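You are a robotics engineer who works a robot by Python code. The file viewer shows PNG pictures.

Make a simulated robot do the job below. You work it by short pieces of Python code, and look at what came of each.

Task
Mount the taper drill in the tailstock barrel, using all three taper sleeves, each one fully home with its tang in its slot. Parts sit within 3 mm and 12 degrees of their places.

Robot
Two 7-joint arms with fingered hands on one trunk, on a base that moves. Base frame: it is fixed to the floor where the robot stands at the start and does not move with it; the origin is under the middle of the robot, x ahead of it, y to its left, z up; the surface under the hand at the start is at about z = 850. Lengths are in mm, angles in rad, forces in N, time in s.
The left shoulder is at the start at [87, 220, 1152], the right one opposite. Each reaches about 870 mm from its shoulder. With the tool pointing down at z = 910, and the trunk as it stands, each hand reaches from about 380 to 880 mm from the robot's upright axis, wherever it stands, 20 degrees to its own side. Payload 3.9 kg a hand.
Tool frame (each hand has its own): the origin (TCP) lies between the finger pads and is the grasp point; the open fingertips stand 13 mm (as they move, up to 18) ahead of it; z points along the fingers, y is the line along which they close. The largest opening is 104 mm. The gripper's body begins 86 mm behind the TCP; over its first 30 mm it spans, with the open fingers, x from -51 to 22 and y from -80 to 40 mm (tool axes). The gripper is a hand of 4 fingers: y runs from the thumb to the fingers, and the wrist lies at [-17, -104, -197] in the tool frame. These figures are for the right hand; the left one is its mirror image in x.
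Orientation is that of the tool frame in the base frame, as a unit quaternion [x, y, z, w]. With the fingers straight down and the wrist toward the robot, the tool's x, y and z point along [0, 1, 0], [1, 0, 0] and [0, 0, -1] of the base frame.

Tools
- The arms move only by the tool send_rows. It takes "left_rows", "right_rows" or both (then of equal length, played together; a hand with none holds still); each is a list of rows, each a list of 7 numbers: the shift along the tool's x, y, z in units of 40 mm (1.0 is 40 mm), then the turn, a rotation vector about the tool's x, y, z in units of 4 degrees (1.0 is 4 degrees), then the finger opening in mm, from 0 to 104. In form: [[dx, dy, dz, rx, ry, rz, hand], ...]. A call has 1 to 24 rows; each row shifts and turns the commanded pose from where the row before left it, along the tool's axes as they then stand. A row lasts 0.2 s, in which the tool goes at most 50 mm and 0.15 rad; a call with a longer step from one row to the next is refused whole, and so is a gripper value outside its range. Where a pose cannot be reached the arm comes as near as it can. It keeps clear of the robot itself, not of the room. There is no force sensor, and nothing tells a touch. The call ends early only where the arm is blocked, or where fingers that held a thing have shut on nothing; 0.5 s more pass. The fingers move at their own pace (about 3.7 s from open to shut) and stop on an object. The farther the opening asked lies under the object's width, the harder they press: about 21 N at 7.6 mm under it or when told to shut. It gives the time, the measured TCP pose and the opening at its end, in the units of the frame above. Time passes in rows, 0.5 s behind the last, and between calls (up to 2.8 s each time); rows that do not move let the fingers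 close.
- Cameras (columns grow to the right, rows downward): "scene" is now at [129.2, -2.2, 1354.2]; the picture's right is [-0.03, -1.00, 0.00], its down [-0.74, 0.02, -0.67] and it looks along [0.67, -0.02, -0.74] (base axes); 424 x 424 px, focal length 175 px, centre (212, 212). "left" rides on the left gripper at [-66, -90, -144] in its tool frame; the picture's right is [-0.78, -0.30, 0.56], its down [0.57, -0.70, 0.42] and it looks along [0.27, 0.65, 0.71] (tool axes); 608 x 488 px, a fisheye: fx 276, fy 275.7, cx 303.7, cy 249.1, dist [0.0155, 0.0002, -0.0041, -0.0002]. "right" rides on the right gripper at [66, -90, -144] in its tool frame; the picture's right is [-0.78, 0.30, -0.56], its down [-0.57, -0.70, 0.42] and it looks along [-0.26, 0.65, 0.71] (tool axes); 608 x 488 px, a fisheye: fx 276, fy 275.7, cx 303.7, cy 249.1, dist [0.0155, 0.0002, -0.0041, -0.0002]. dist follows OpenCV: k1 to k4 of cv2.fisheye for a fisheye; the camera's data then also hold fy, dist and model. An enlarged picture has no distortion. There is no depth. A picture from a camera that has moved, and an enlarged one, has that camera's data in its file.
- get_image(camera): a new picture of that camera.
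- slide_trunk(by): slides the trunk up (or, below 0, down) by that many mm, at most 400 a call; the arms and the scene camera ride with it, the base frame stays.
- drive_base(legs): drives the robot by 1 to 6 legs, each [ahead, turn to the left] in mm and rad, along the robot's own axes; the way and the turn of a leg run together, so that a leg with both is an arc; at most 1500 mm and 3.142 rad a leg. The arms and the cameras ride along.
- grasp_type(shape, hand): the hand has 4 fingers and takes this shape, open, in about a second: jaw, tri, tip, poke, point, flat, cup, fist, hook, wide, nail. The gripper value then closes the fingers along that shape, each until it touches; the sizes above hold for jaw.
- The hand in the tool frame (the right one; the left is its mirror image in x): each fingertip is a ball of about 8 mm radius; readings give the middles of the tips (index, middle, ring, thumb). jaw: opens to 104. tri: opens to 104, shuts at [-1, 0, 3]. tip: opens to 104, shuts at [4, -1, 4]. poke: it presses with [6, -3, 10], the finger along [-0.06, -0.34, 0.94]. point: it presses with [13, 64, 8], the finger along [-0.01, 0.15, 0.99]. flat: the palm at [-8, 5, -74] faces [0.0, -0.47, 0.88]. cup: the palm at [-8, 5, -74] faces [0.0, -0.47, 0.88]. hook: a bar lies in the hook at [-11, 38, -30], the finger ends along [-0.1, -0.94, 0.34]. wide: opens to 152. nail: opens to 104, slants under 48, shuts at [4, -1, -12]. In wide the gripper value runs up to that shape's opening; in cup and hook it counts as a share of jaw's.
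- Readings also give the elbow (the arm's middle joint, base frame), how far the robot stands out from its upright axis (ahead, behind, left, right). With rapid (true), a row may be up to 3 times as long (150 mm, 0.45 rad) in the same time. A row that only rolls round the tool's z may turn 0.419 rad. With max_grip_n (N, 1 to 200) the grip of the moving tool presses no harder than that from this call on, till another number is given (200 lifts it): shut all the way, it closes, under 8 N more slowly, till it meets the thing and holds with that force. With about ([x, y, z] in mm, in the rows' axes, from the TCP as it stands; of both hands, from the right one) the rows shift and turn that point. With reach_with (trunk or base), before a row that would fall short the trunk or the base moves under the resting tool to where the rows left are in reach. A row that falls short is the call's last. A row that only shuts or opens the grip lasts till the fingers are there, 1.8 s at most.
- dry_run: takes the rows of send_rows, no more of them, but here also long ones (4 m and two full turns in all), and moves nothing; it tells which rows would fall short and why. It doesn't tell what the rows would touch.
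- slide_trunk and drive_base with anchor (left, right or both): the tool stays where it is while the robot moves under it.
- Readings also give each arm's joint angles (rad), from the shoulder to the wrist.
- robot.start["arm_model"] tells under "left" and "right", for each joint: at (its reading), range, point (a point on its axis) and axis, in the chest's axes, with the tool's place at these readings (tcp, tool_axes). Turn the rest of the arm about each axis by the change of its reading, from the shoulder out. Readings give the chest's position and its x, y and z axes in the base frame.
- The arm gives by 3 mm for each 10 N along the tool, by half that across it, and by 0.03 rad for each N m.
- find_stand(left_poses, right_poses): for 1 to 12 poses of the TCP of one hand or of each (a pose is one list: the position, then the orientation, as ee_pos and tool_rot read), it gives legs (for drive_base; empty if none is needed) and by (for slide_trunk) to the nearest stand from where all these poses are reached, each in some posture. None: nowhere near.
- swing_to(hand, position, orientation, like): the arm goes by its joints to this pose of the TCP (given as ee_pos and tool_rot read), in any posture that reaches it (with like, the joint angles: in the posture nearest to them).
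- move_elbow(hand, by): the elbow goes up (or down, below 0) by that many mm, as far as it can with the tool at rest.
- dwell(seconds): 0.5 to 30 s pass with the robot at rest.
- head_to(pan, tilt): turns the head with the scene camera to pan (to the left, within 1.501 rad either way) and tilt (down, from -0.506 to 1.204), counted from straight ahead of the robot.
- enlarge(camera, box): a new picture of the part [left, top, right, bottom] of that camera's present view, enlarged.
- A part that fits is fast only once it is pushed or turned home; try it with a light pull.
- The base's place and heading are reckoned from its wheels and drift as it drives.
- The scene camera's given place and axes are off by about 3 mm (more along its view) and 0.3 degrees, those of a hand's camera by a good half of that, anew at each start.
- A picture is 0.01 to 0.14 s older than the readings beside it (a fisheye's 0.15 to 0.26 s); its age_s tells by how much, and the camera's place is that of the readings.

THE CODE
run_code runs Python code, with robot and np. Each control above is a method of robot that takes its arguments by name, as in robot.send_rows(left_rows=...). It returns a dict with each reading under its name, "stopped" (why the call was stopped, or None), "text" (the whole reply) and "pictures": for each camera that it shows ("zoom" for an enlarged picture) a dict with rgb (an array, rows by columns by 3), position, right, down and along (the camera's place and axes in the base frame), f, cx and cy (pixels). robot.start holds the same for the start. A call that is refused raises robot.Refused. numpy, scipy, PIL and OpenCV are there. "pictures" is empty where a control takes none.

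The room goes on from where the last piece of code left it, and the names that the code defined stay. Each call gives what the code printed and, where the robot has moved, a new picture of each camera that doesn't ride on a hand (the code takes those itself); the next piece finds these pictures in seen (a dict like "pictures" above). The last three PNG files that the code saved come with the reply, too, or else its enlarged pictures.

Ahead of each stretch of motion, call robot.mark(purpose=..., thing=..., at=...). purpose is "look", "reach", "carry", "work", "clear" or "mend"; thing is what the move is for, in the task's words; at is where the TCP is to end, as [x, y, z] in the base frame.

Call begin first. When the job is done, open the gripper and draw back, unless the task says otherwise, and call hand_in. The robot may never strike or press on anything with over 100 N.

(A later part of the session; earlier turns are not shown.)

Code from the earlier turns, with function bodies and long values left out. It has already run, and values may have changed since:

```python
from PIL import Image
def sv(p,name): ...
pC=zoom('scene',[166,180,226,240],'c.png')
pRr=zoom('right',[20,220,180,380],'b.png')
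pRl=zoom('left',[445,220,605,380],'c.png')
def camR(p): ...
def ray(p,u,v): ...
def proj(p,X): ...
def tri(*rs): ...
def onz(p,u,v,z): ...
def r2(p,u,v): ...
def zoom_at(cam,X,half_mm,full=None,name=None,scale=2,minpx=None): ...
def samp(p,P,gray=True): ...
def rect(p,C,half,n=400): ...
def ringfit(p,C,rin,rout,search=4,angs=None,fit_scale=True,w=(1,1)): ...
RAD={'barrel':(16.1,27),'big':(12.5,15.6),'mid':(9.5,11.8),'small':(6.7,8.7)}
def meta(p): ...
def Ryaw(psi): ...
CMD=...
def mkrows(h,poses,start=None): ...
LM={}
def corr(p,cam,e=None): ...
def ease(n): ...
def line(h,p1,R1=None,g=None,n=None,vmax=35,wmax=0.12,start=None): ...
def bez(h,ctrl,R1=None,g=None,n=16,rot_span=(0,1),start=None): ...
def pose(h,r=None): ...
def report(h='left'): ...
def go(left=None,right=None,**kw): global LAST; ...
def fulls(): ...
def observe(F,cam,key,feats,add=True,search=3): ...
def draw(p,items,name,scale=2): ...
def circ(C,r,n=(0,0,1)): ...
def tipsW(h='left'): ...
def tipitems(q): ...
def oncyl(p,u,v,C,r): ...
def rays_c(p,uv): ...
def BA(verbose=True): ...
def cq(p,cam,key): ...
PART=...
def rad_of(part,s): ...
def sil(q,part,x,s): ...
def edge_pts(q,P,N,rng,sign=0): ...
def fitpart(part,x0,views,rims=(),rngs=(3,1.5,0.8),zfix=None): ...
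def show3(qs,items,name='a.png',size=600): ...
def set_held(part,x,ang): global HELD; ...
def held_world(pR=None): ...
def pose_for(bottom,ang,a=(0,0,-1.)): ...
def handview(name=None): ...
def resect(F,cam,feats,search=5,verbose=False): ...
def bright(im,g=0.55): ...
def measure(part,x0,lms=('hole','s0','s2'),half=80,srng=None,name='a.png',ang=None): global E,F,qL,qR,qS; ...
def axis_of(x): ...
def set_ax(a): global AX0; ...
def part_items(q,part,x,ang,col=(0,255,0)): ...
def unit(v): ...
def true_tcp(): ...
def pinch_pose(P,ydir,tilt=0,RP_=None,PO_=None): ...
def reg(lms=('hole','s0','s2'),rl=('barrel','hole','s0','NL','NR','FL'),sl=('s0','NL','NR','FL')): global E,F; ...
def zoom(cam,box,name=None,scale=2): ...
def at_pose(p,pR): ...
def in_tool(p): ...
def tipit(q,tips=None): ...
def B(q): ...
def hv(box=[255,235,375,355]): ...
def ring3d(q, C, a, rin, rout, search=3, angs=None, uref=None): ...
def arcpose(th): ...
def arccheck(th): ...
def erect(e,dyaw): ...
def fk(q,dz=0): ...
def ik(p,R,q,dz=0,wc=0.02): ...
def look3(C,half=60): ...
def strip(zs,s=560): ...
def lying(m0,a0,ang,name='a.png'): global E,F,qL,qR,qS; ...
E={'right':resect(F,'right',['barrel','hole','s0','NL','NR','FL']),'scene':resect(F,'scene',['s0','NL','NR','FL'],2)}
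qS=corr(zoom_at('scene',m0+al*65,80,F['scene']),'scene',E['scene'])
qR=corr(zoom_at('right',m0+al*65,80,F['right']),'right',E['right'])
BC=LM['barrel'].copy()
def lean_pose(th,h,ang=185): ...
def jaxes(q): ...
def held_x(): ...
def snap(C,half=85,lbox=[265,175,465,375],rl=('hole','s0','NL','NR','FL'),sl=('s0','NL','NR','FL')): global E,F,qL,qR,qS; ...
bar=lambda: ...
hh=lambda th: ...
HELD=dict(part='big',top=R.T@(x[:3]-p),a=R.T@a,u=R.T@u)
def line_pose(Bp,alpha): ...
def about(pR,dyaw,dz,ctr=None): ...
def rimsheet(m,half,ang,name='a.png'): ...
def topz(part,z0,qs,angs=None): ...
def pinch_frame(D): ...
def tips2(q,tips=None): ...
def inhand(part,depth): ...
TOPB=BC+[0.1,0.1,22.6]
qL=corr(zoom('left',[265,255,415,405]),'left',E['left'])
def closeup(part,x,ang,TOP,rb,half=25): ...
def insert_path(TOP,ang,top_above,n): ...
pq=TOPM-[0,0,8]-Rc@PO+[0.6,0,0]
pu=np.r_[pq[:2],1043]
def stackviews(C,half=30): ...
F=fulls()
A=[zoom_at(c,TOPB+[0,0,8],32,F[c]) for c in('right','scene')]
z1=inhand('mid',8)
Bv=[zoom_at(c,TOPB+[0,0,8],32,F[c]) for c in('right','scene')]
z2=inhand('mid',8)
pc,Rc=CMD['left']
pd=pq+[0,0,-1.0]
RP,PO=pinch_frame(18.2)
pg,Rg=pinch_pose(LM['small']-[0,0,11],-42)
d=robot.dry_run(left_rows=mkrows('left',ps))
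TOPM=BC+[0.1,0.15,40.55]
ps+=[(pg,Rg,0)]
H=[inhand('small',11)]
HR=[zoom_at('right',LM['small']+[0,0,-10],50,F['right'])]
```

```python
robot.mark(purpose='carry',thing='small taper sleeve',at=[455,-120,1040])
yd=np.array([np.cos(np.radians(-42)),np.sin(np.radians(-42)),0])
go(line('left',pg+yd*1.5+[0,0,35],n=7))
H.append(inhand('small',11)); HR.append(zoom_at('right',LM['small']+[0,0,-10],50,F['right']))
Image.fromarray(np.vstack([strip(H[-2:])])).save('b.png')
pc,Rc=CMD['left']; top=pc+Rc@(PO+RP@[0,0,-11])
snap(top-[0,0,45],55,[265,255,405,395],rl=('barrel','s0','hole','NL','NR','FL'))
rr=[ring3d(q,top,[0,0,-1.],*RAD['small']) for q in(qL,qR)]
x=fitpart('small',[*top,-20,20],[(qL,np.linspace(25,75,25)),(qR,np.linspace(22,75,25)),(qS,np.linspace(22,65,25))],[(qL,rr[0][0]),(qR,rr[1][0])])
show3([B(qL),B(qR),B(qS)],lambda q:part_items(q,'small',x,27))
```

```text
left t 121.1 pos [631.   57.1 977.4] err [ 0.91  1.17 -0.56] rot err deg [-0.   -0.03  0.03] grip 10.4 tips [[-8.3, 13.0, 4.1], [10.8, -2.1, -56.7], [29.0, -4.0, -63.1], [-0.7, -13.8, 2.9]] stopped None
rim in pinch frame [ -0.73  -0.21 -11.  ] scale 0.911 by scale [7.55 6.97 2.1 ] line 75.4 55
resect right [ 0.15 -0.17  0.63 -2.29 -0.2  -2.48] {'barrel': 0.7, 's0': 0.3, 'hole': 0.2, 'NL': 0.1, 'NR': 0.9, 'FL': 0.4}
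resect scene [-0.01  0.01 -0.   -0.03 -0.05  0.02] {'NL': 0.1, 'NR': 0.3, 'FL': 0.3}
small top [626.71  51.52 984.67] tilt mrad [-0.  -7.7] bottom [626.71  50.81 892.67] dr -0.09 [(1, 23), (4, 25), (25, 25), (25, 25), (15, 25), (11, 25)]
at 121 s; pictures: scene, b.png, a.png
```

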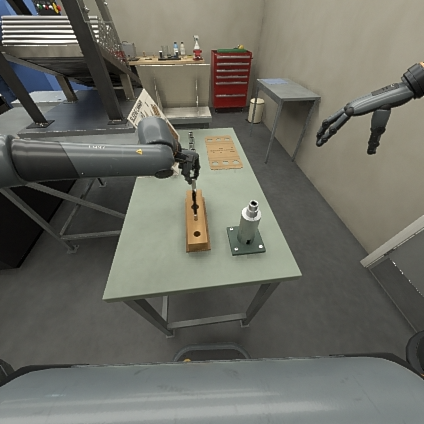

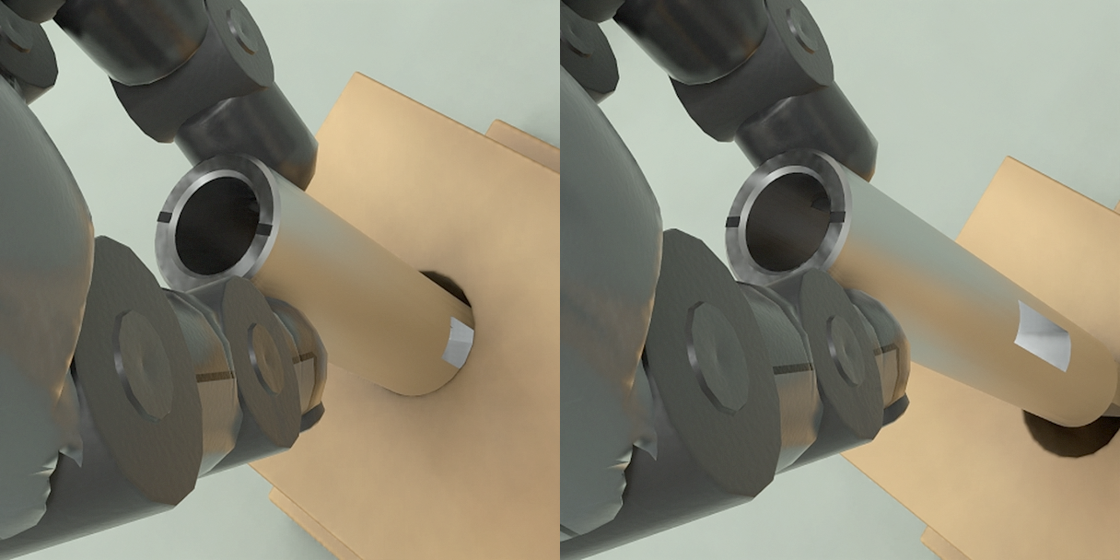

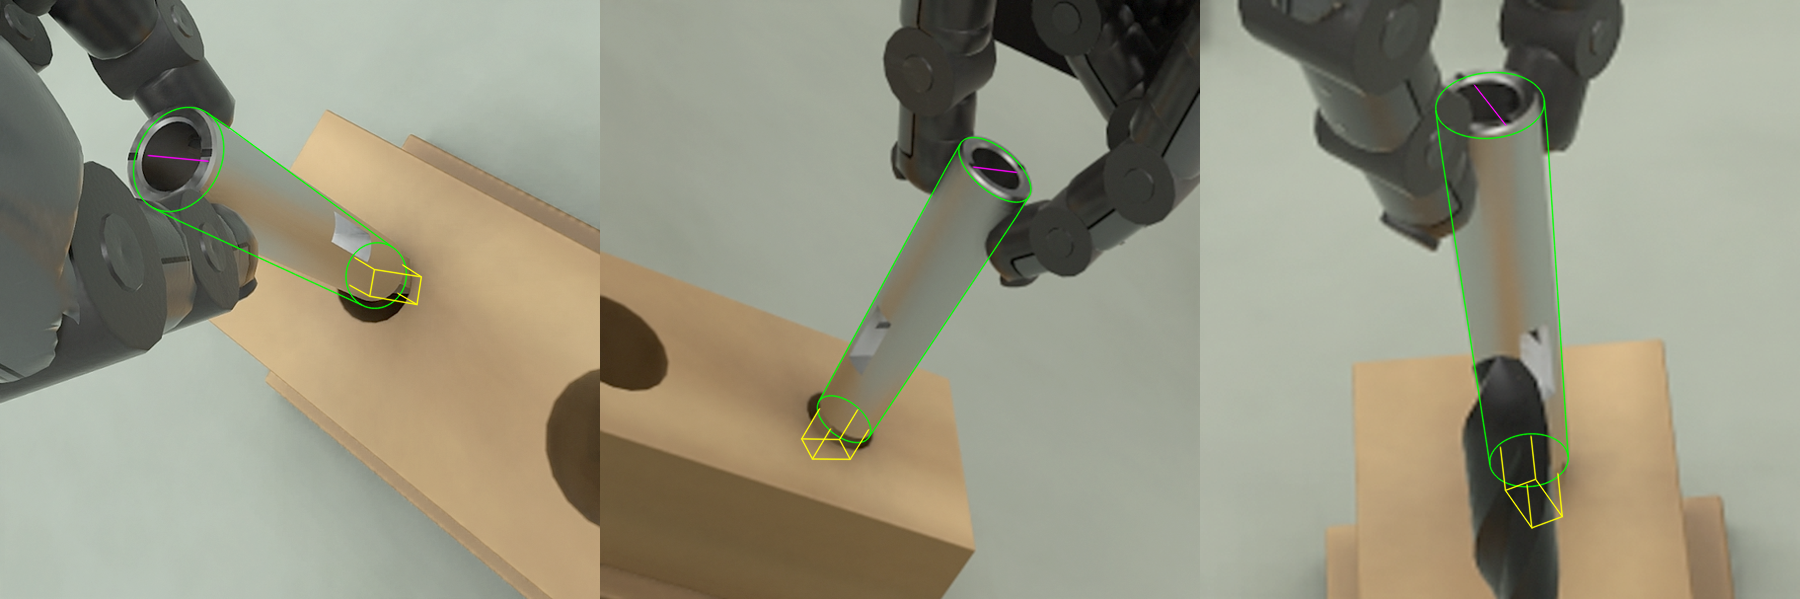

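```python
x=np.array([626.6,51.8,985.2,0,-12]); set_held('small',x,33.4)
pT,RT=pose_for(TOPM+[0,0,9],4.2); print(pT)
pc,Rc=CMD['left']
ps=bez('left',[pc+[0,3,140],[625,45,1170],pT+[25,5,55],pT],RT,n=22,rot_span=(0.08,0.95))
print([(p+R@(HELD['top']+HELD['a']*92)).round().tolist() for p,R,g in ps])
d=robot.dry_run(left_rows=mkrows('left',ps)); print(d['text'])
if d['text'].startswith('every row'):
    go(ps)
    H.append(inhand('small',11))
    x,ang=held_world()
    snap(TOPM+[0,0,48],62,[265,255,415,405],rl=('barrel','s0','hole','NL','NR','FL'),sl=('barrel','NL','NR','FL'))
    E['left']=resect(F,'left',['barrel','NL','NR','FL'],search=4); print('true-cmd',true_tcp()[0]-CMD['left'][0])
    qL=corr(zoom('left',[275,265,395,385]),'left',E['left'])
    rr=[ring3d(q,x[:3],[0,0,-1.],*RAD['small'],search=2) for q in(qL,qS)]
    for r in rr: print(r[0],r[1],np.degrees(np.arctan2(r[2][1],r[2][0]))%180,r[3])
    PART['small'].update(L=91,r0=9.1,tang=11.5)
    x=fitpart('small',x,[(qL,np.linspace(25,62,25)),(qR,np.linspace(32,76,25)),(qS,np.linspace(26,76,25))],[(qL,rr[0][0]),(qS,rr[1][0])],rngs=(3,2,1.2,.7))
    print('bottom rel',x[:3]+axis_of(x)*91-TOPM)
    show3([B(qL),B(qR),B(qS)],lambda q:part_items(q,'small',x,ang)+[(circ(TOPM,8.9),(255,0,0))])
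    closeup('small',x,ang,TOPM,8.9,20)
```

```text
held {'part': 'small', 'top': array([-5.304, -1.117, -7.226]), 'a': array([-0.001, -0.028,  1.   ]), 'u': array([0.857, 0.515, 0.015])}
[ 457.01263835 -120.5078689  1122.39261659]
[[627.0, 51.0, 895.0], [627.0, 51.0, 902.0], [627.0, 51.0, 912.0], [626.0, 51.0, 925.0], [626.0, 51.0, 942.0], [625.0, 50.0, 961.0], [622.0, 47.0, 982.0], [617.0, 41.0, 1005.0], [608.0, 31.0, 1026.0], [596.0, 17.0, 1044.0], [580.0, -0.0, 1056.0], [563.0, -19.0, 1065.0], [546.0, -37.0, 1070.0], [529.0, -55.0, 1071.0], [512.0, -72.0, 1071.0], [497.0, -87.0, 1068.0], [483.0, -100.0, 1064.0], [471.0, -110.0, 1058.0], [462.0, -117.0, 1051.0], [456.0, -121.0, 1045.0], [453.0, -122.0, 1039.0], [452.0, -122.0, 1038.0]]
every row is in reach
left fingertips at the last pose, as now bent (base frame): [[458.0, -135.0, 1117.0], [464.0, -111.0, 1178.0], [478.0, -98.0, 1185.0], [448.0, -109.0, 1118.0]]
left t 125.8 pos [ 457.3 -120.8 1121.6] err [ 0.29 -0.29 -0.79] rot err deg [-0.06 -0.05 -0.02] grip 10.3 tips [[-8.3, 13.0, 4.1], [10.8, -2.1, -56.7], [29.0, -4.0, -63.1], [-0.4, -13.2, 3.4]] stopped None
rim in pinch frame [ -0.8  -0.5 -11. ] scale 0.968 by scale [ 2.04  1.96 -6.5 ] line 75.4 45
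resect right [ 0.3  -0.24  0.76 -2.35 -0.3  -2.48] {'barrel': 0.7, 's0': 0.3, 'hole': 0.1, 'NL': 0.0, 'NR': 0.9, 'FL': 0.2}
resect scene [-0.02 -0.01 -0.01 -0.   -0.13 -0.  ] {'barrel': 0.8, 'NL': 0.3, 'NR': 0.3, 'FL': 0.4}
resect left [ 0.34  2.23  1.41 -0.02  0.88 -0.61] {'barrel': 0.3, 'NL': 0.1, 'NR': 0.5, 'FL': 0.7}
true-cmd [-0.03222585  0.27292196 -0.17689318]
[ 452.69301417 -122.41615574 1129.57907411] 0.9698101546622442 3.5000000000000004 43.813906712743496
[ 450.84207425 -122.05500954 1129.57907411] 0.9555321117770452 24.25 62.52212403566708
small top [ 453.69 -122.94 1127.7 ] tilt mrad [-34.9  -9.5] bottom [ 450.52 -123.81 1036.76] dr -0.21 [(3, 24), (25, 25), (25, 25), (25, 25), (25, 25), (24, 25)]
bottom rel [-1.39197422 -1.31733324  8.18406885]
at 126 s; pictures: scene, a.png, b.png
```

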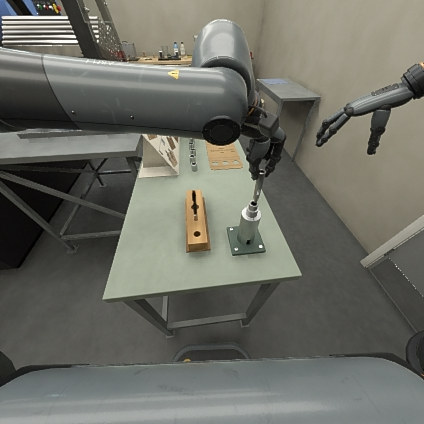

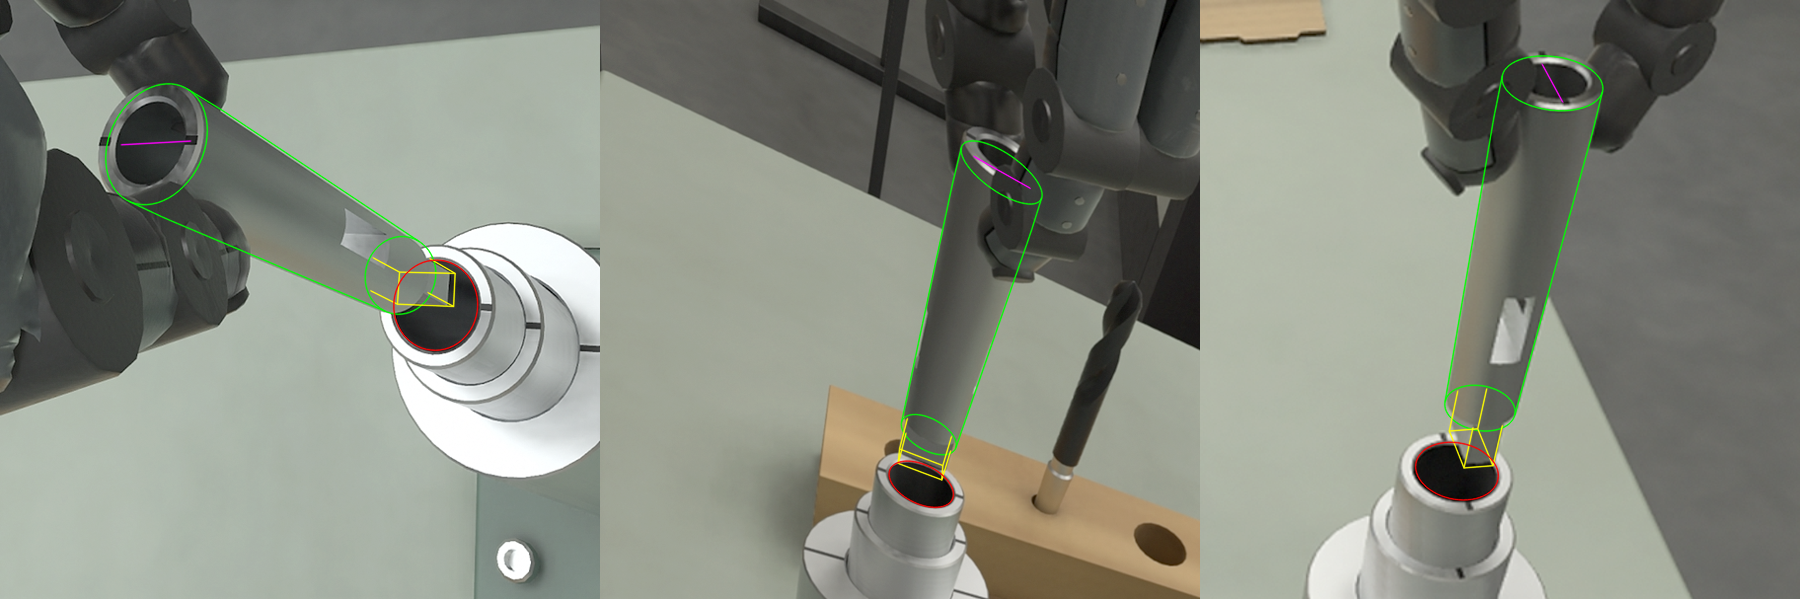

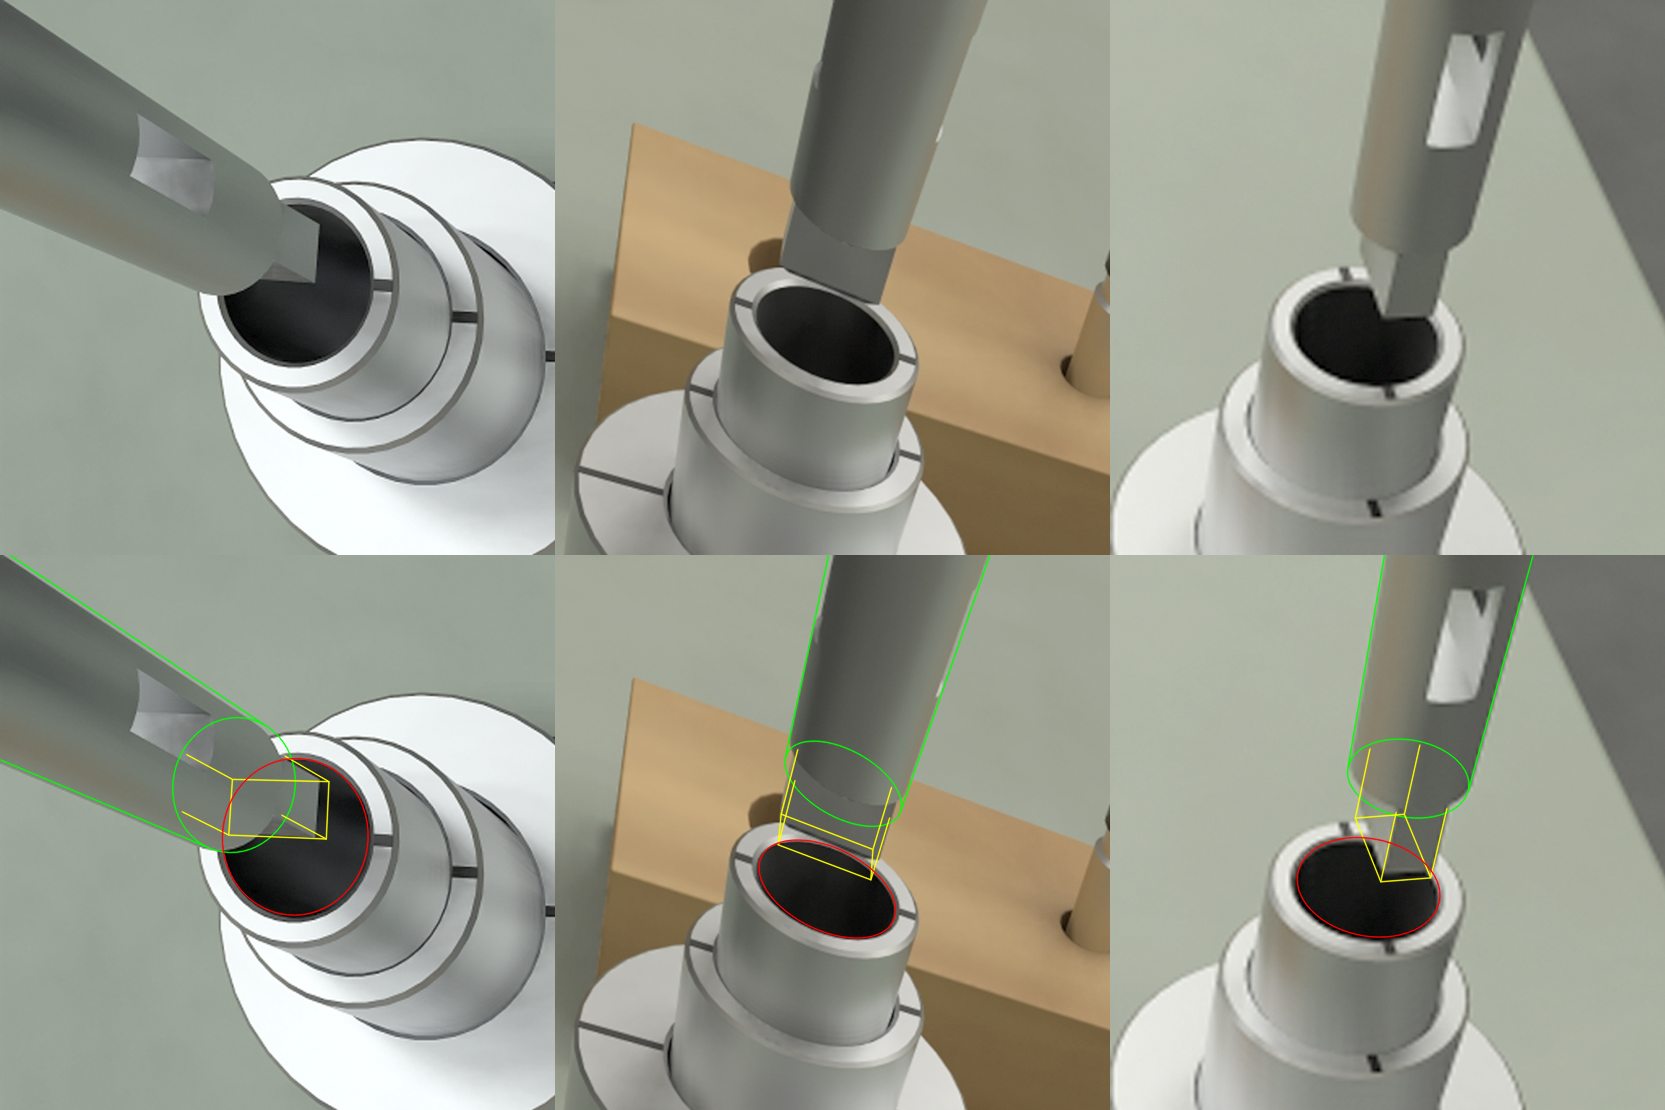

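```python
x[:3]-=axis_of(x)*2.0; set_held('small',x,3.5)
ps=insert_path(TOPM+[0,0.1,0],4.2,20,14)
robot.mark(purpose='carry',thing='small taper sleeve',at=[float(v) for v in ps[-1][0]])
go(ps)
H.append(inhand('small',11))
x,ang=held_world()
snap(TOPM+[0,0,12],32,[265,255,385,375],rl=('barrel','s0','hole','NL','NR','FL'),sl=('NL','NR','FL'))
show3([B(qL),B(qR),B(qS)],lambda q:[(circ(x[:3],9.1),(0,255,0))])
```

```text
held {'part': 'small', 'top': array([-4.044,  0.308, -7.308]), 'a': array([-0.035, -0.041,  0.999]), 'u': array([0.85 , 0.524, 0.051])}
left t 128.8 pos [ 453.6 -119.1 1039.8] err [-1.78  0.76 -1.61] rot err deg [0.33 0.09 0.14] grip 10.3 tips [[-8.3, 13.0, 4.1], [10.8, -2.1, -56.7], [29.0, -4.0, -63.1], [-0.4, -13.2, 3.4]] stopped None
rim in pinch frame [ -0.33  -0.36 -11.  ] scale 0.926 by scale [ 6.53  5.55 -0.2 ] line 75.9 51
resect right [ 0.33 -0.16  0.92 -2.4  -0.34 -2.43] {'barrel': 0.6, 's0': 0.3, 'hole': 0.1, 'NL': 0.1, 'NR': 0.7, 'FL': 0.2}
resect scene [ 0.01  0.01 -0.   -0.07  0.02 -0.01] {'NL': 0.3, 'NR': 0.1, 'FL': 0.3}
at 129 s; pictures: scene, a.png
```

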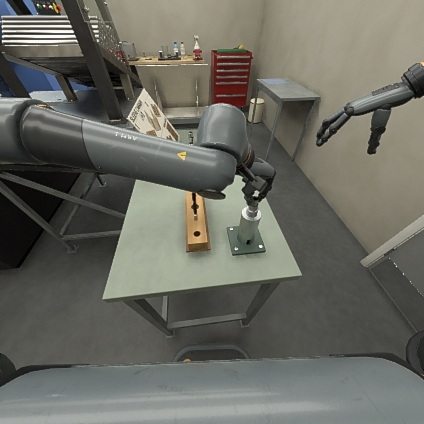

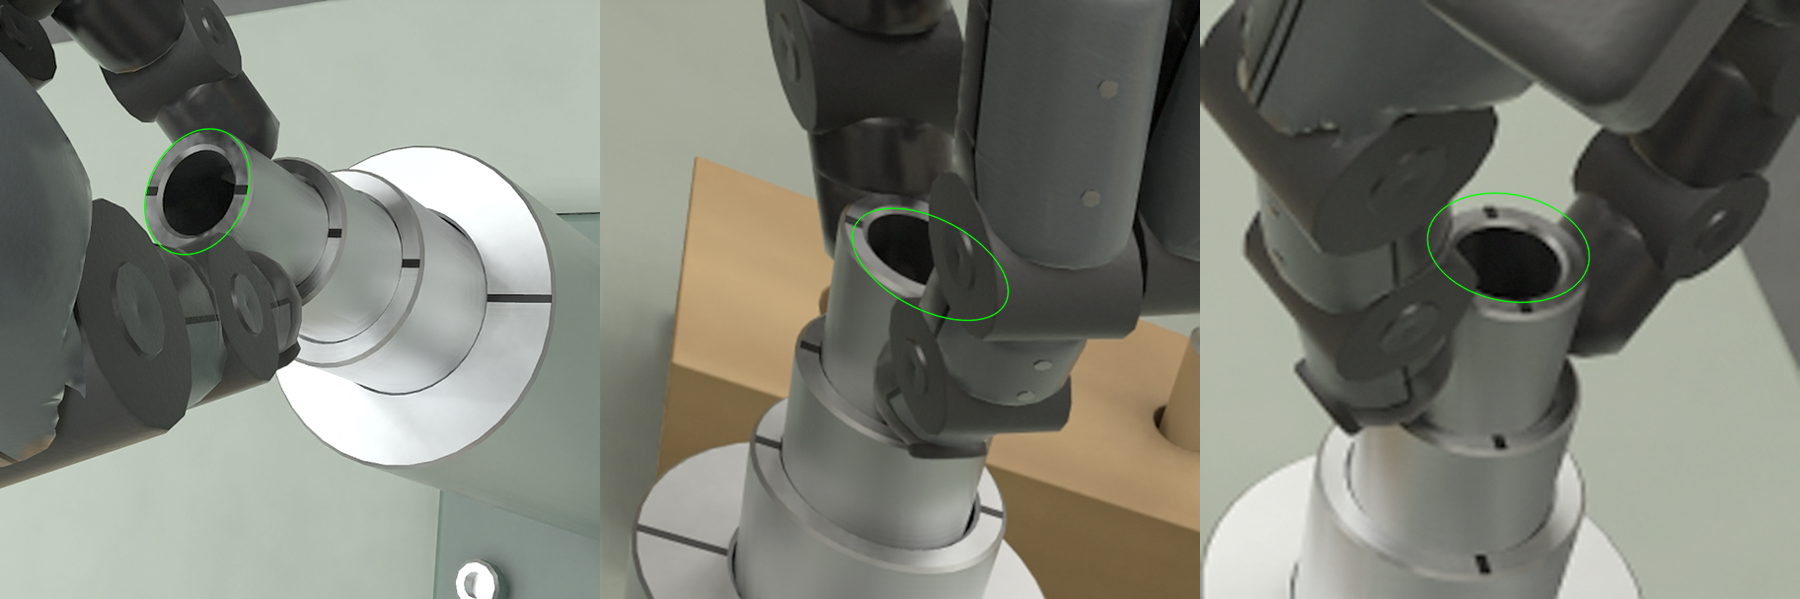

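```python
pc,Rc=CMD['left']; TOPS=TOPM+[0,0,17]
Rp=Ryaw(-55); ph=TOPS-Rp@[0,-38.7,0]+[0.9,-0.3,0]; ph[2]=1061
robot.mark(purpose='work',thing='small taper sleeve',at=[float(ph[0]),float(ph[1]),1053.])
ps=[(pc,Rc,27)]+bez('left',[pc+[0,0,30],np.r_[(pc[:2]+ph[:2])/2,1070],ph+[0,0,6],ph],Rp,g=60,n=8)
go(ps)
snap(TOPM+[0,0,15],32,[265,285,405,425],rl=('barrel','s0','hole','NL','NR','FL'),sl=('NL','NR','FL'))
show3([B(qL),B(qR),B(qS)],lambda q:[(circ(TOPS,9.1),(0,255,0))]+tips2(q))
```

```text
left t 131.7 pos [ 476.2 -152.1 1060.1] err [ 1.19  2.39 -0.9 ] rot err deg [-0.01 -0.36  0.17] grip 59.1 tips [[-10.3, 36.5, 3.9], [11.6, -3.4, -45.8], [30.0, -6.9, -53.9], [0.2, -38.6, 2.4]] stopped None
resect right [ 0.42 -0.1   0.81 -2.04 -0.69 -2.18] {'barrel': 0.5, 's0': 0.2, 'NL': 0.2, 'NR': 0.6, 'FL': 0.5}
resect scene [ 0.01  0.01 -0.01 -0.07  0.04  0.01] {'NL': 0.0, 'NR': 0.3, 'FL': 0.2}
at 132 s; pictures: scene, a.png
```

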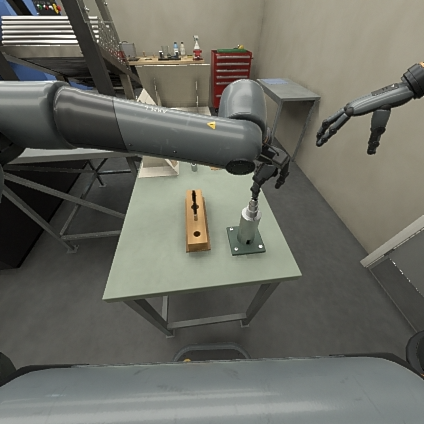

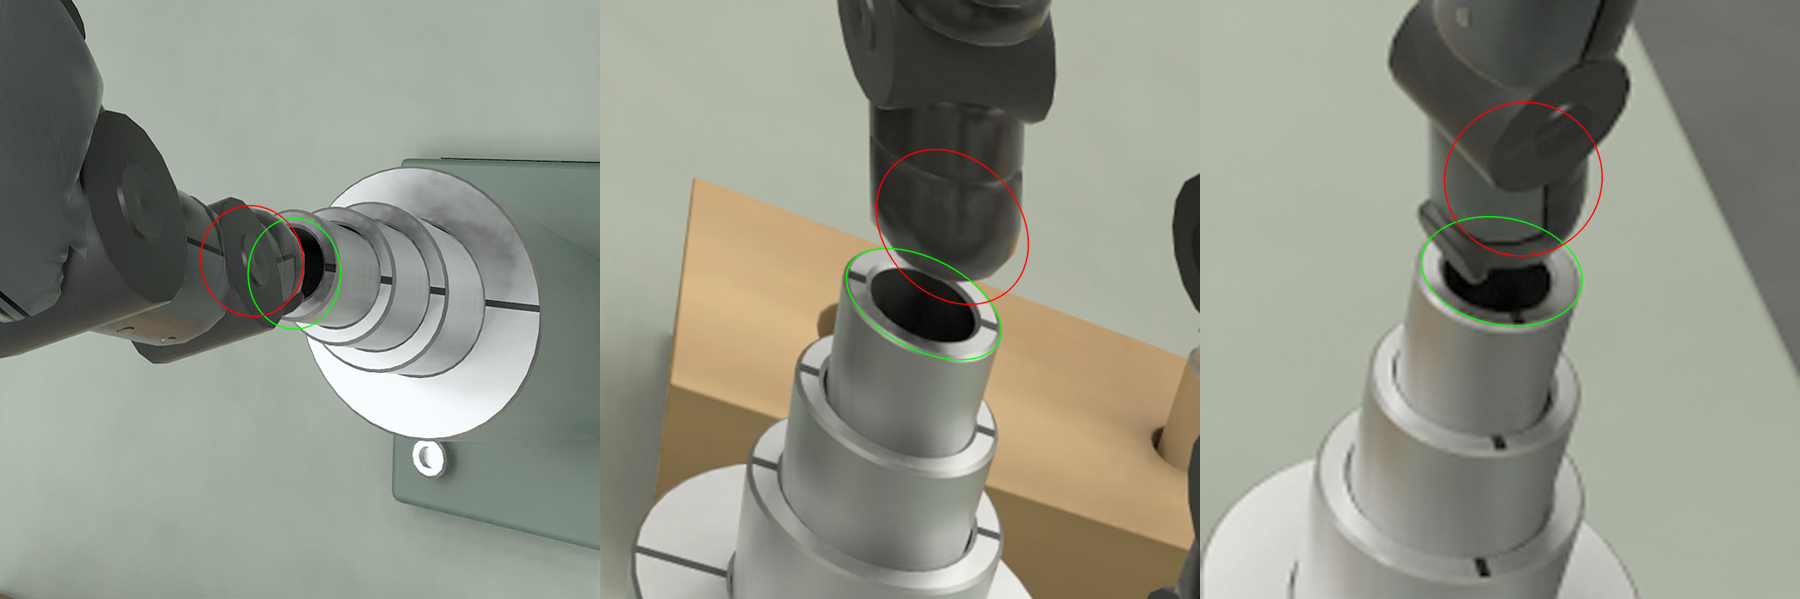

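```python
go(line('left',np.r_[ph[:2],1039],n=7))
snap(TOPM+[0,0,15],32,[265,285,405,425],rl=('barrel','s0','hole','NL','NR','FL'),sl=('NL','NR','FL'))
show3([B(qR),B(qS)],lambda q:[(circ(TOPS,9.1),(0,255,0)),(circ(TOPM,12.1),(0,255,0)),(circ(TOPB,16),(0,255,255))],size=750)
```

```text
left t 133.6 pos [ 473.5 -153.8 1054.9] err [-1.51  0.69 15.9 ] rot err deg [1.31 0.05 0.02] grip 61.8 tips [[-10.3, 36.5, 3.9], [11.6, -3.4, -45.8], [30.0, -6.9, -53.9], [2.1, -40.7, 3.5]] stopped None
resect right [ 0.33  0.44  0.55 -0.2  -0.26 -2.13] {'barrel': 0.2, 's0': 0.1, 'NL': 0.1, 'NR': 0.6, 'FL': 0.5}
resect scene [-0.01  0.01 -0.   -0.02 -0.07  0.02] {'NL': 0.1, 'NR': 0.2, 'FL': 0.1}
at 134 s; pictures: scene, a.png
```

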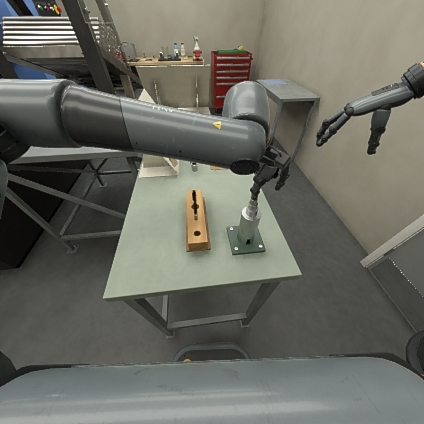

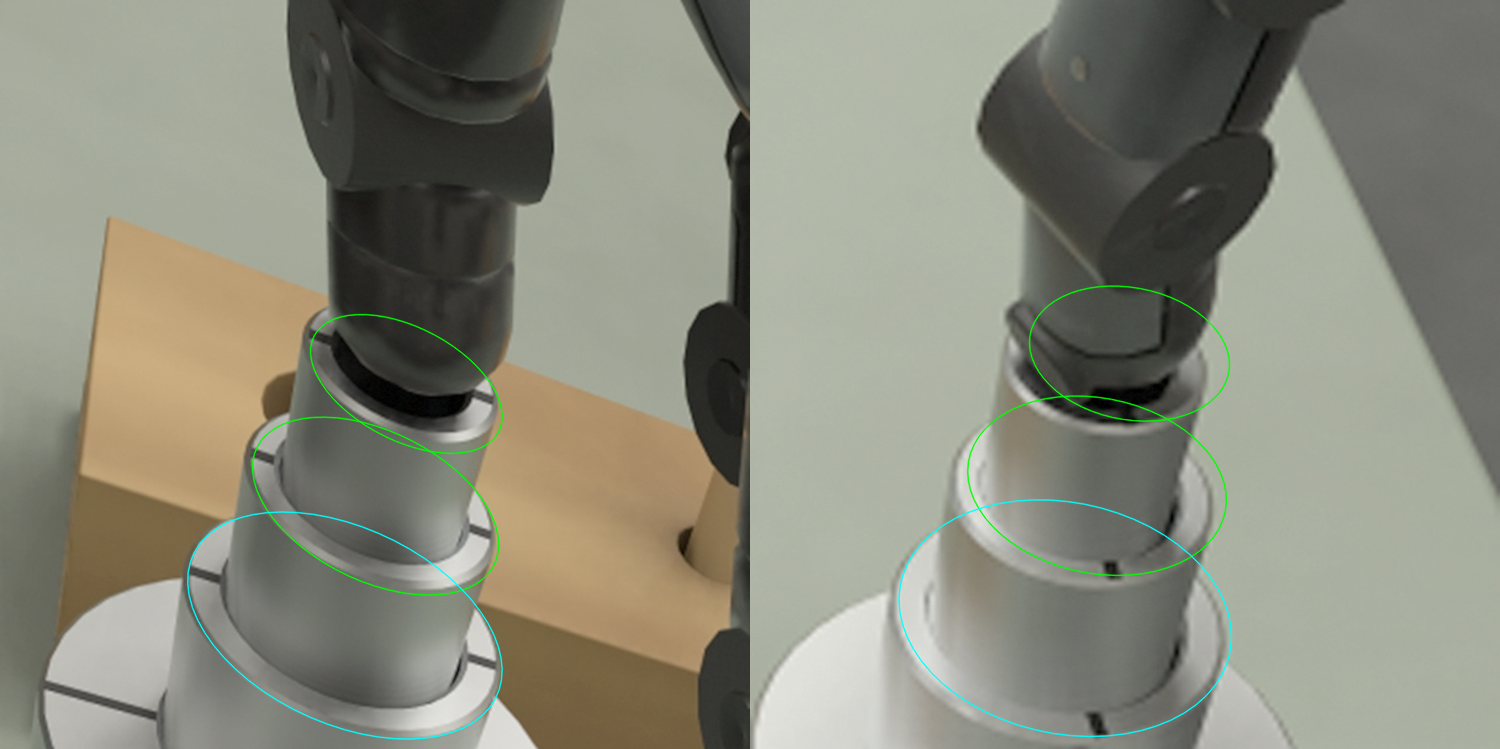

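```python
pc,Rc=CMD['left']
pq,Rq=pinch_pose(TOPS-[0,0,7.5],-68); pq=pq+[0.7,-0.6,0.5]
robot.mark(purpose='work',thing='small taper sleeve',at=[float(v) for v in pq])
ps=line('left',np.r_[pc[:2],1061],n=3)
ps+=bez('left',[np.r_[pc[:2],1068],np.r_[pq[:2],1070],np.r_[pq[:2],1060],pq],Rq,g=29,n=8,start=ps[-1][:2])+[(pq,Rq,0)]
go(ps)
F=fulls(); A=[zoom_at(c,TOPM+[0,0,0],38,F[c]) for c in('right','scene')]; z1=inhand('small',7.5)
go(line('left',pq+[0,0,3],n=3))
Bv=[zoom_at(c,TOPM+[0,0,0],38,F[c]) for c in('right','scene')]; z2=inhand('small',7.5)
Image.fromarray(np.vstack([strip(A+[z1]),strip(Bv+[z2])])).save('a.png')
```

```text
left t 137.6 pos [ 456.1 -120.2 1039. ] err [ 0.12  0.59 -2.95] rot err deg [ 0.16  0.04 -0.11] grip 10.1 tips [[-8.4, 11.5, 3.4], [10.8, -3.5, -52.1], [30.2, -7.2, -59.4], [3.8, -14.1, 2.7]] stopped None
rim in pinch frame [ 1.78 -0.87 -7.5 ] scale 0.99 by scale [ 2.69 -0.11 -6.06] line 66.1 35
left t 138.6 pos [ 454.9 -118.4 1043.1] err [-1.08  2.39 -1.85] rot err deg [ 0.16  0.04 -0.11] grip 10.2 tips [[-8.4, 11.5, 3.4], [11.0, -1.9, -56.9], [29.7, -5.6, -64.2], [2.6, -13.7, 2.0]] stopped None
rim in pinch frame [ 1.94 -1.02 -7.5 ] scale 0.925 by scale [9.02 4.88 3.65] line 68.4 62
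at 139 s; pictures: scene, a.png
```

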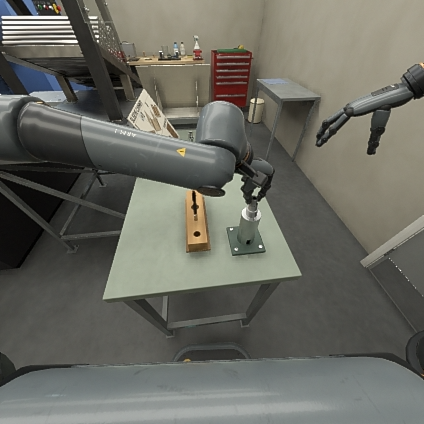

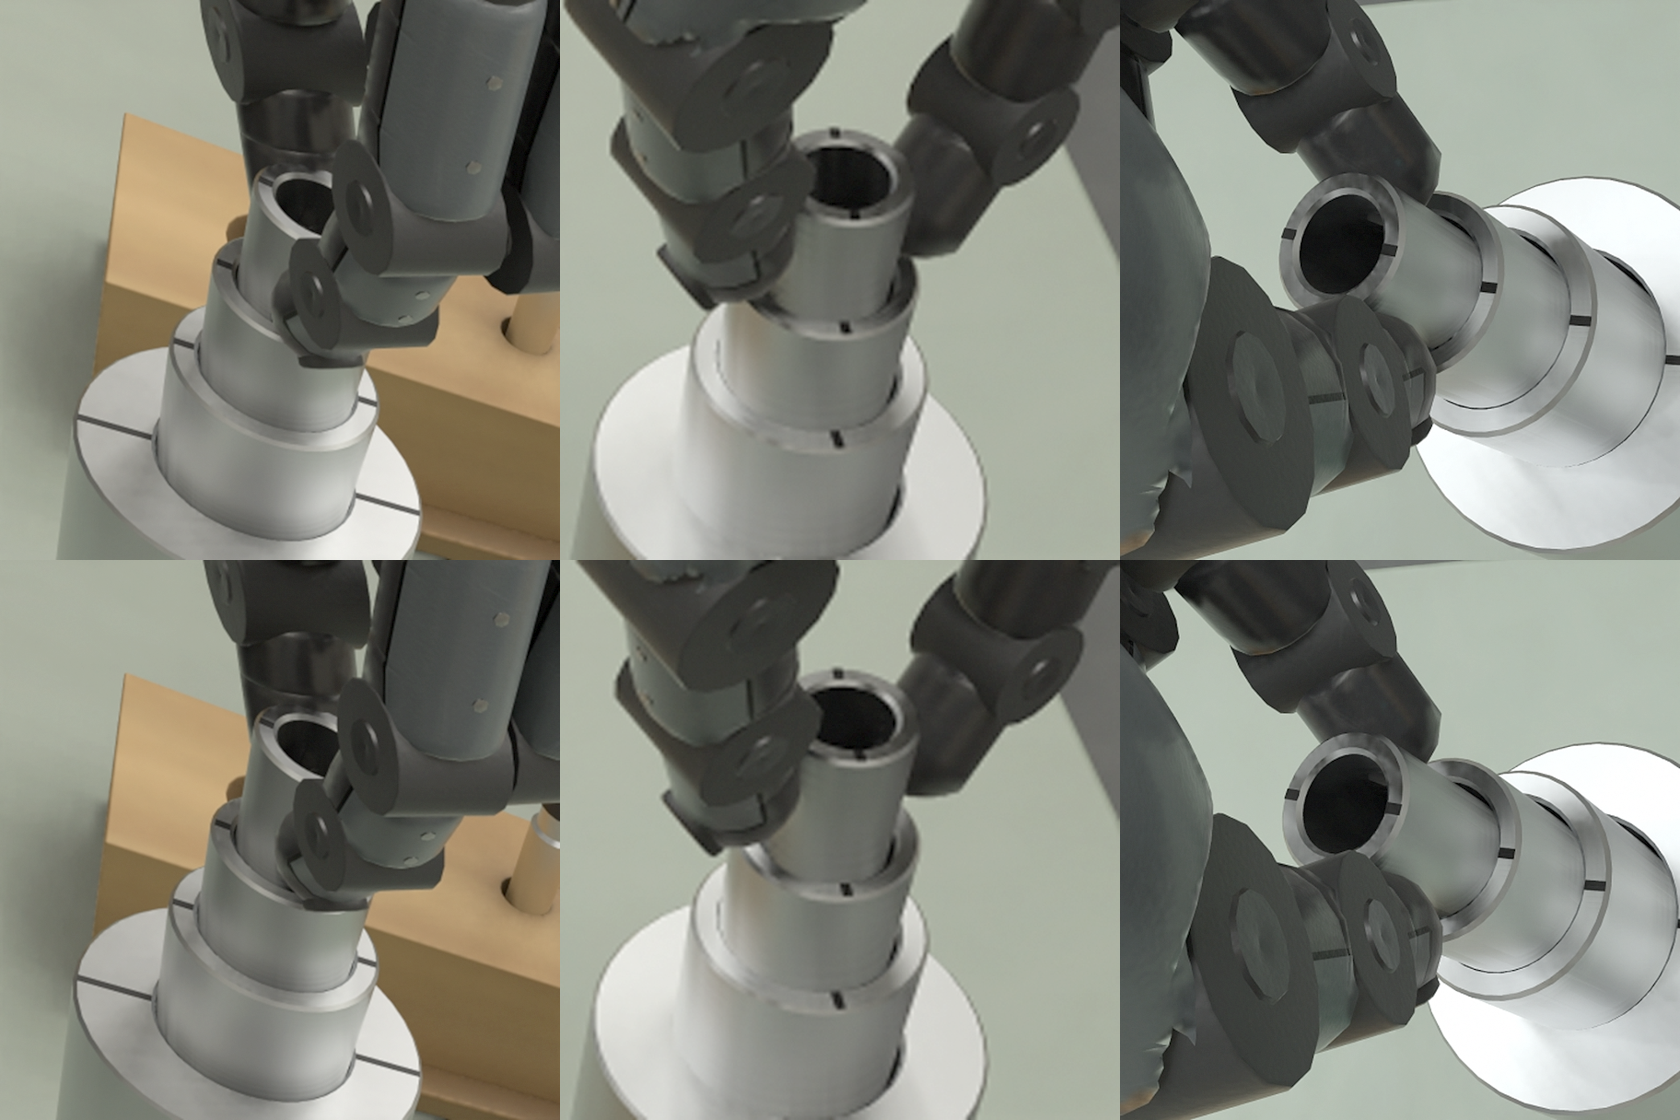

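```python
pd=pq+[0,-0.5,-0.8]
go(line('left',pd,n=3)+[(pd,Rq,29)])
snap([510.5,42.5,968],68,rl=('barrel','s0','hole','NL','NR','FL'),sl=('NL','NR','FL'))
PART['drill']=dict(L=168,r0=6.5,rs=4.7,tang=9,tw=5.2,s0=4,prof=([0,4,96,96.1,102,102.1,159],[0.5,6.5,6.5,5.3,5.3,6.1,4.7]))
qS0=cq(pC,'scene','scene0'); qR0=cq(pRr,'right','right0'); qL0=cq(pRl,'left','left0')
print(tri(r2(qS0,390,142),r2(qR0,636,445),r2(qL0,755,150)))
x=np.array([508.5,42.7,1026.5,0,0])
show3([B(qR),B(qS0),B(qR0)],lambda q:part_items(q,'drill',x,0),size=650)
```

```text
left t 140.8 pos [ 455.2 -120.  1041. ] err [-0.78  1.29 -0.15] rot err deg [ 0.31 -0.03 -0.11] grip 29.3 tips [[-8.9, 21.9, 4.9], [11.4, -3.8, -46.5], [30.2, -6.5, -53.7], [-0.2, -23.2, 3.6]] stopped None
resect right [ 1.12 -0.79  2.33 -1.82 -0.23 -1.6 ] {'barrel': 0.6, 's0': 0.1, 'hole': 0.5, 'NL': 0.3, 'NR': 0.4, 'FL': 0.3}
resect scene [-0.    0.01 -0.   -0.05 -0.01  0.01] {'NL': 0.2, 'NR': 0.2, 'FL': 0.2}
(array([ 510.4,   41.6, 1027.5]), [0.6, 0.8, 0.7])
at 141 s; pictures: scene, a.png
```

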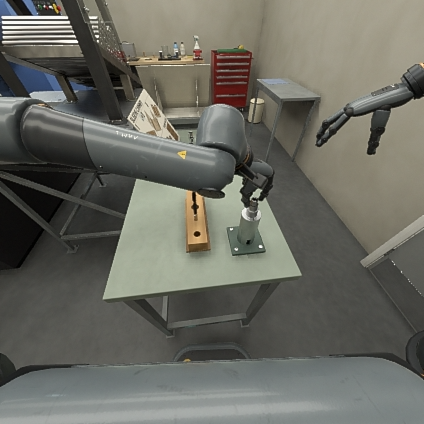

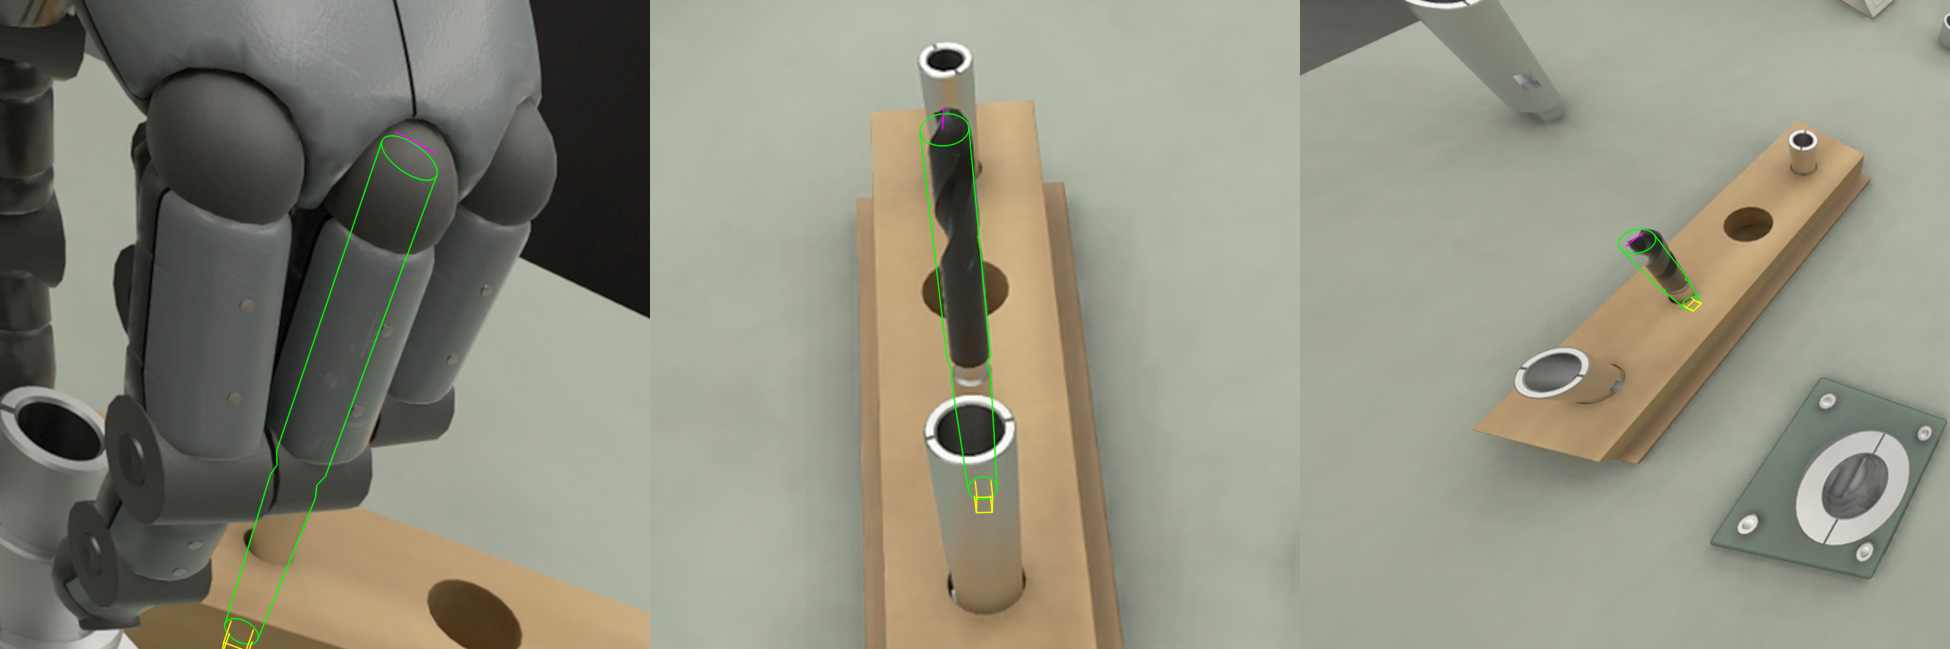

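```python
RP,PO=pinch_frame(12); print(PO,RP.round(3))
CMD['left'][0]=CMD['left'][0]+[-0.4,0.7,-0.6]
pc,Rc=CMD['left']
pp,Rg=pinch_pose([510.2,41.7,1043],-58)
robot.mark(purpose='reach',thing='taper drill',at=[float(pp[0]),float(pp[1]),1008.])
ps=bez('left',[pc+[0,0,50],pc+[3,8,55],pp+[-8,-20,50],pp],Rg,g=32,n=13)
print([p.round().tolist() for p,R,g in ps])
go(ps)
snap([509.5,42,968],68,[255,255,405,405],rl=('barrel','s0','hole','NL','NR','FL'),sl=('barrel','NL','NR','FL'))
RAD['small']=(6.75,8.75)
qq=[corr(zoom_at(c,TOPM,35,F[c]),c,E[c]) for c in('right','scene')]; topz('small',TOPS[2],qq)
PART['drill']=dict(L=169,r0=6.0,rs=4.7,tang=9,tw=5.2,s0=4,prof=([0,4,98,98.1,104,104.1,160],[0.5,6,6,5.1,5.1,6.1,4.7]))
x=np.array([510.4,41.6,1027.5,-22,9])
x=fitpart('drill',x,[(qL,np.linspace(68,95,15)),(qR,np.r_[np.linspace(66,95,15),np.linspace(108,120,6)]),(qS,np.r_[np.linspace(66,95,15),np.linspace(108,120,6)])],[(qS,x[:3]),(qR,x[:3])],rngs=(1.5,1,.7))
show3([B(qL),B(qR),B(qS)],lambda q:part_items(q,'drill',x,0)+tips2(q))
qq=[qL]+[corr(zoom_at(c,[510,41.8,1000],36,F[c]),c,E[c]) for c in('right','scene')]
Image.fromarray(bright(strip(qq,600),.6)).save('b.png')
```

```text
[-3.92 -0.4   3.4 ] [[ 0.937 -0.35   0.016]
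 [ 0.35   0.936 -0.042]
 [-0.     0.045  0.999]]
[[456.0, -121.0, 1044.0], [456.0, -120.0, 1054.0], [457.0, -117.0, 1068.0], [462.0, -103.0, 1082.0], [469.0, -82.0, 1087.0], [477.0, -59.0, 1088.0], [485.0, -34.0, 1086.0], [493.0, -11.0, 1081.0], [500.0, 10.0, 1075.0], [506.0, 26.0, 1066.0], [510.0, 38.0, 1057.0], [512.0, 43.0, 1049.0], [513.0, 45.0, 1046.0]]
left t 143.7 pos [ 513.3   43.7 1045.9] err [ 0.48 -0.99 -0.45] rot err deg [ 0.21 -0.12  0.13] grip 30.4 tips [[-8.8, 22.5, 4.7], [11.4, -3.8, -46.5], [30.2, -6.5, -53.7], [0.2, -24.1, 2.6]] stopped None
resect right [ 1.2  -1.01  2.3  -1.84 -0.27 -1.63] {'barrel': 0.7, 's0': 0.2, 'hole': 0.6, 'NL': 0.3, 'NR': 0.5, 'FL': 0.4}
resect scene [-0.01 -0.01 -0.01 -0.02 -0.04  0.01] {'barrel': 0.9, 'NL': 0.1, 'NR': 0.5, 'FL': 0.4}
small proud of barrel 57.75 off-axis [-0.52  0.01] scale 0.992 line 4.2 118
small proud of barrel 56.95 off-axis [0.09 0.23] scale 0.993 line 4.2 147
drill top [ 510.48   41.64 1027.45] tilt mrad [-14.    7.7] bottom [508.11  42.94 858.48] dr -0.1 [(0, 15), (0, 0), (21, 21), (21, 21), (15, 21), (14, 21)]
at 144 s; pictures: scene, a.png, b.png
```

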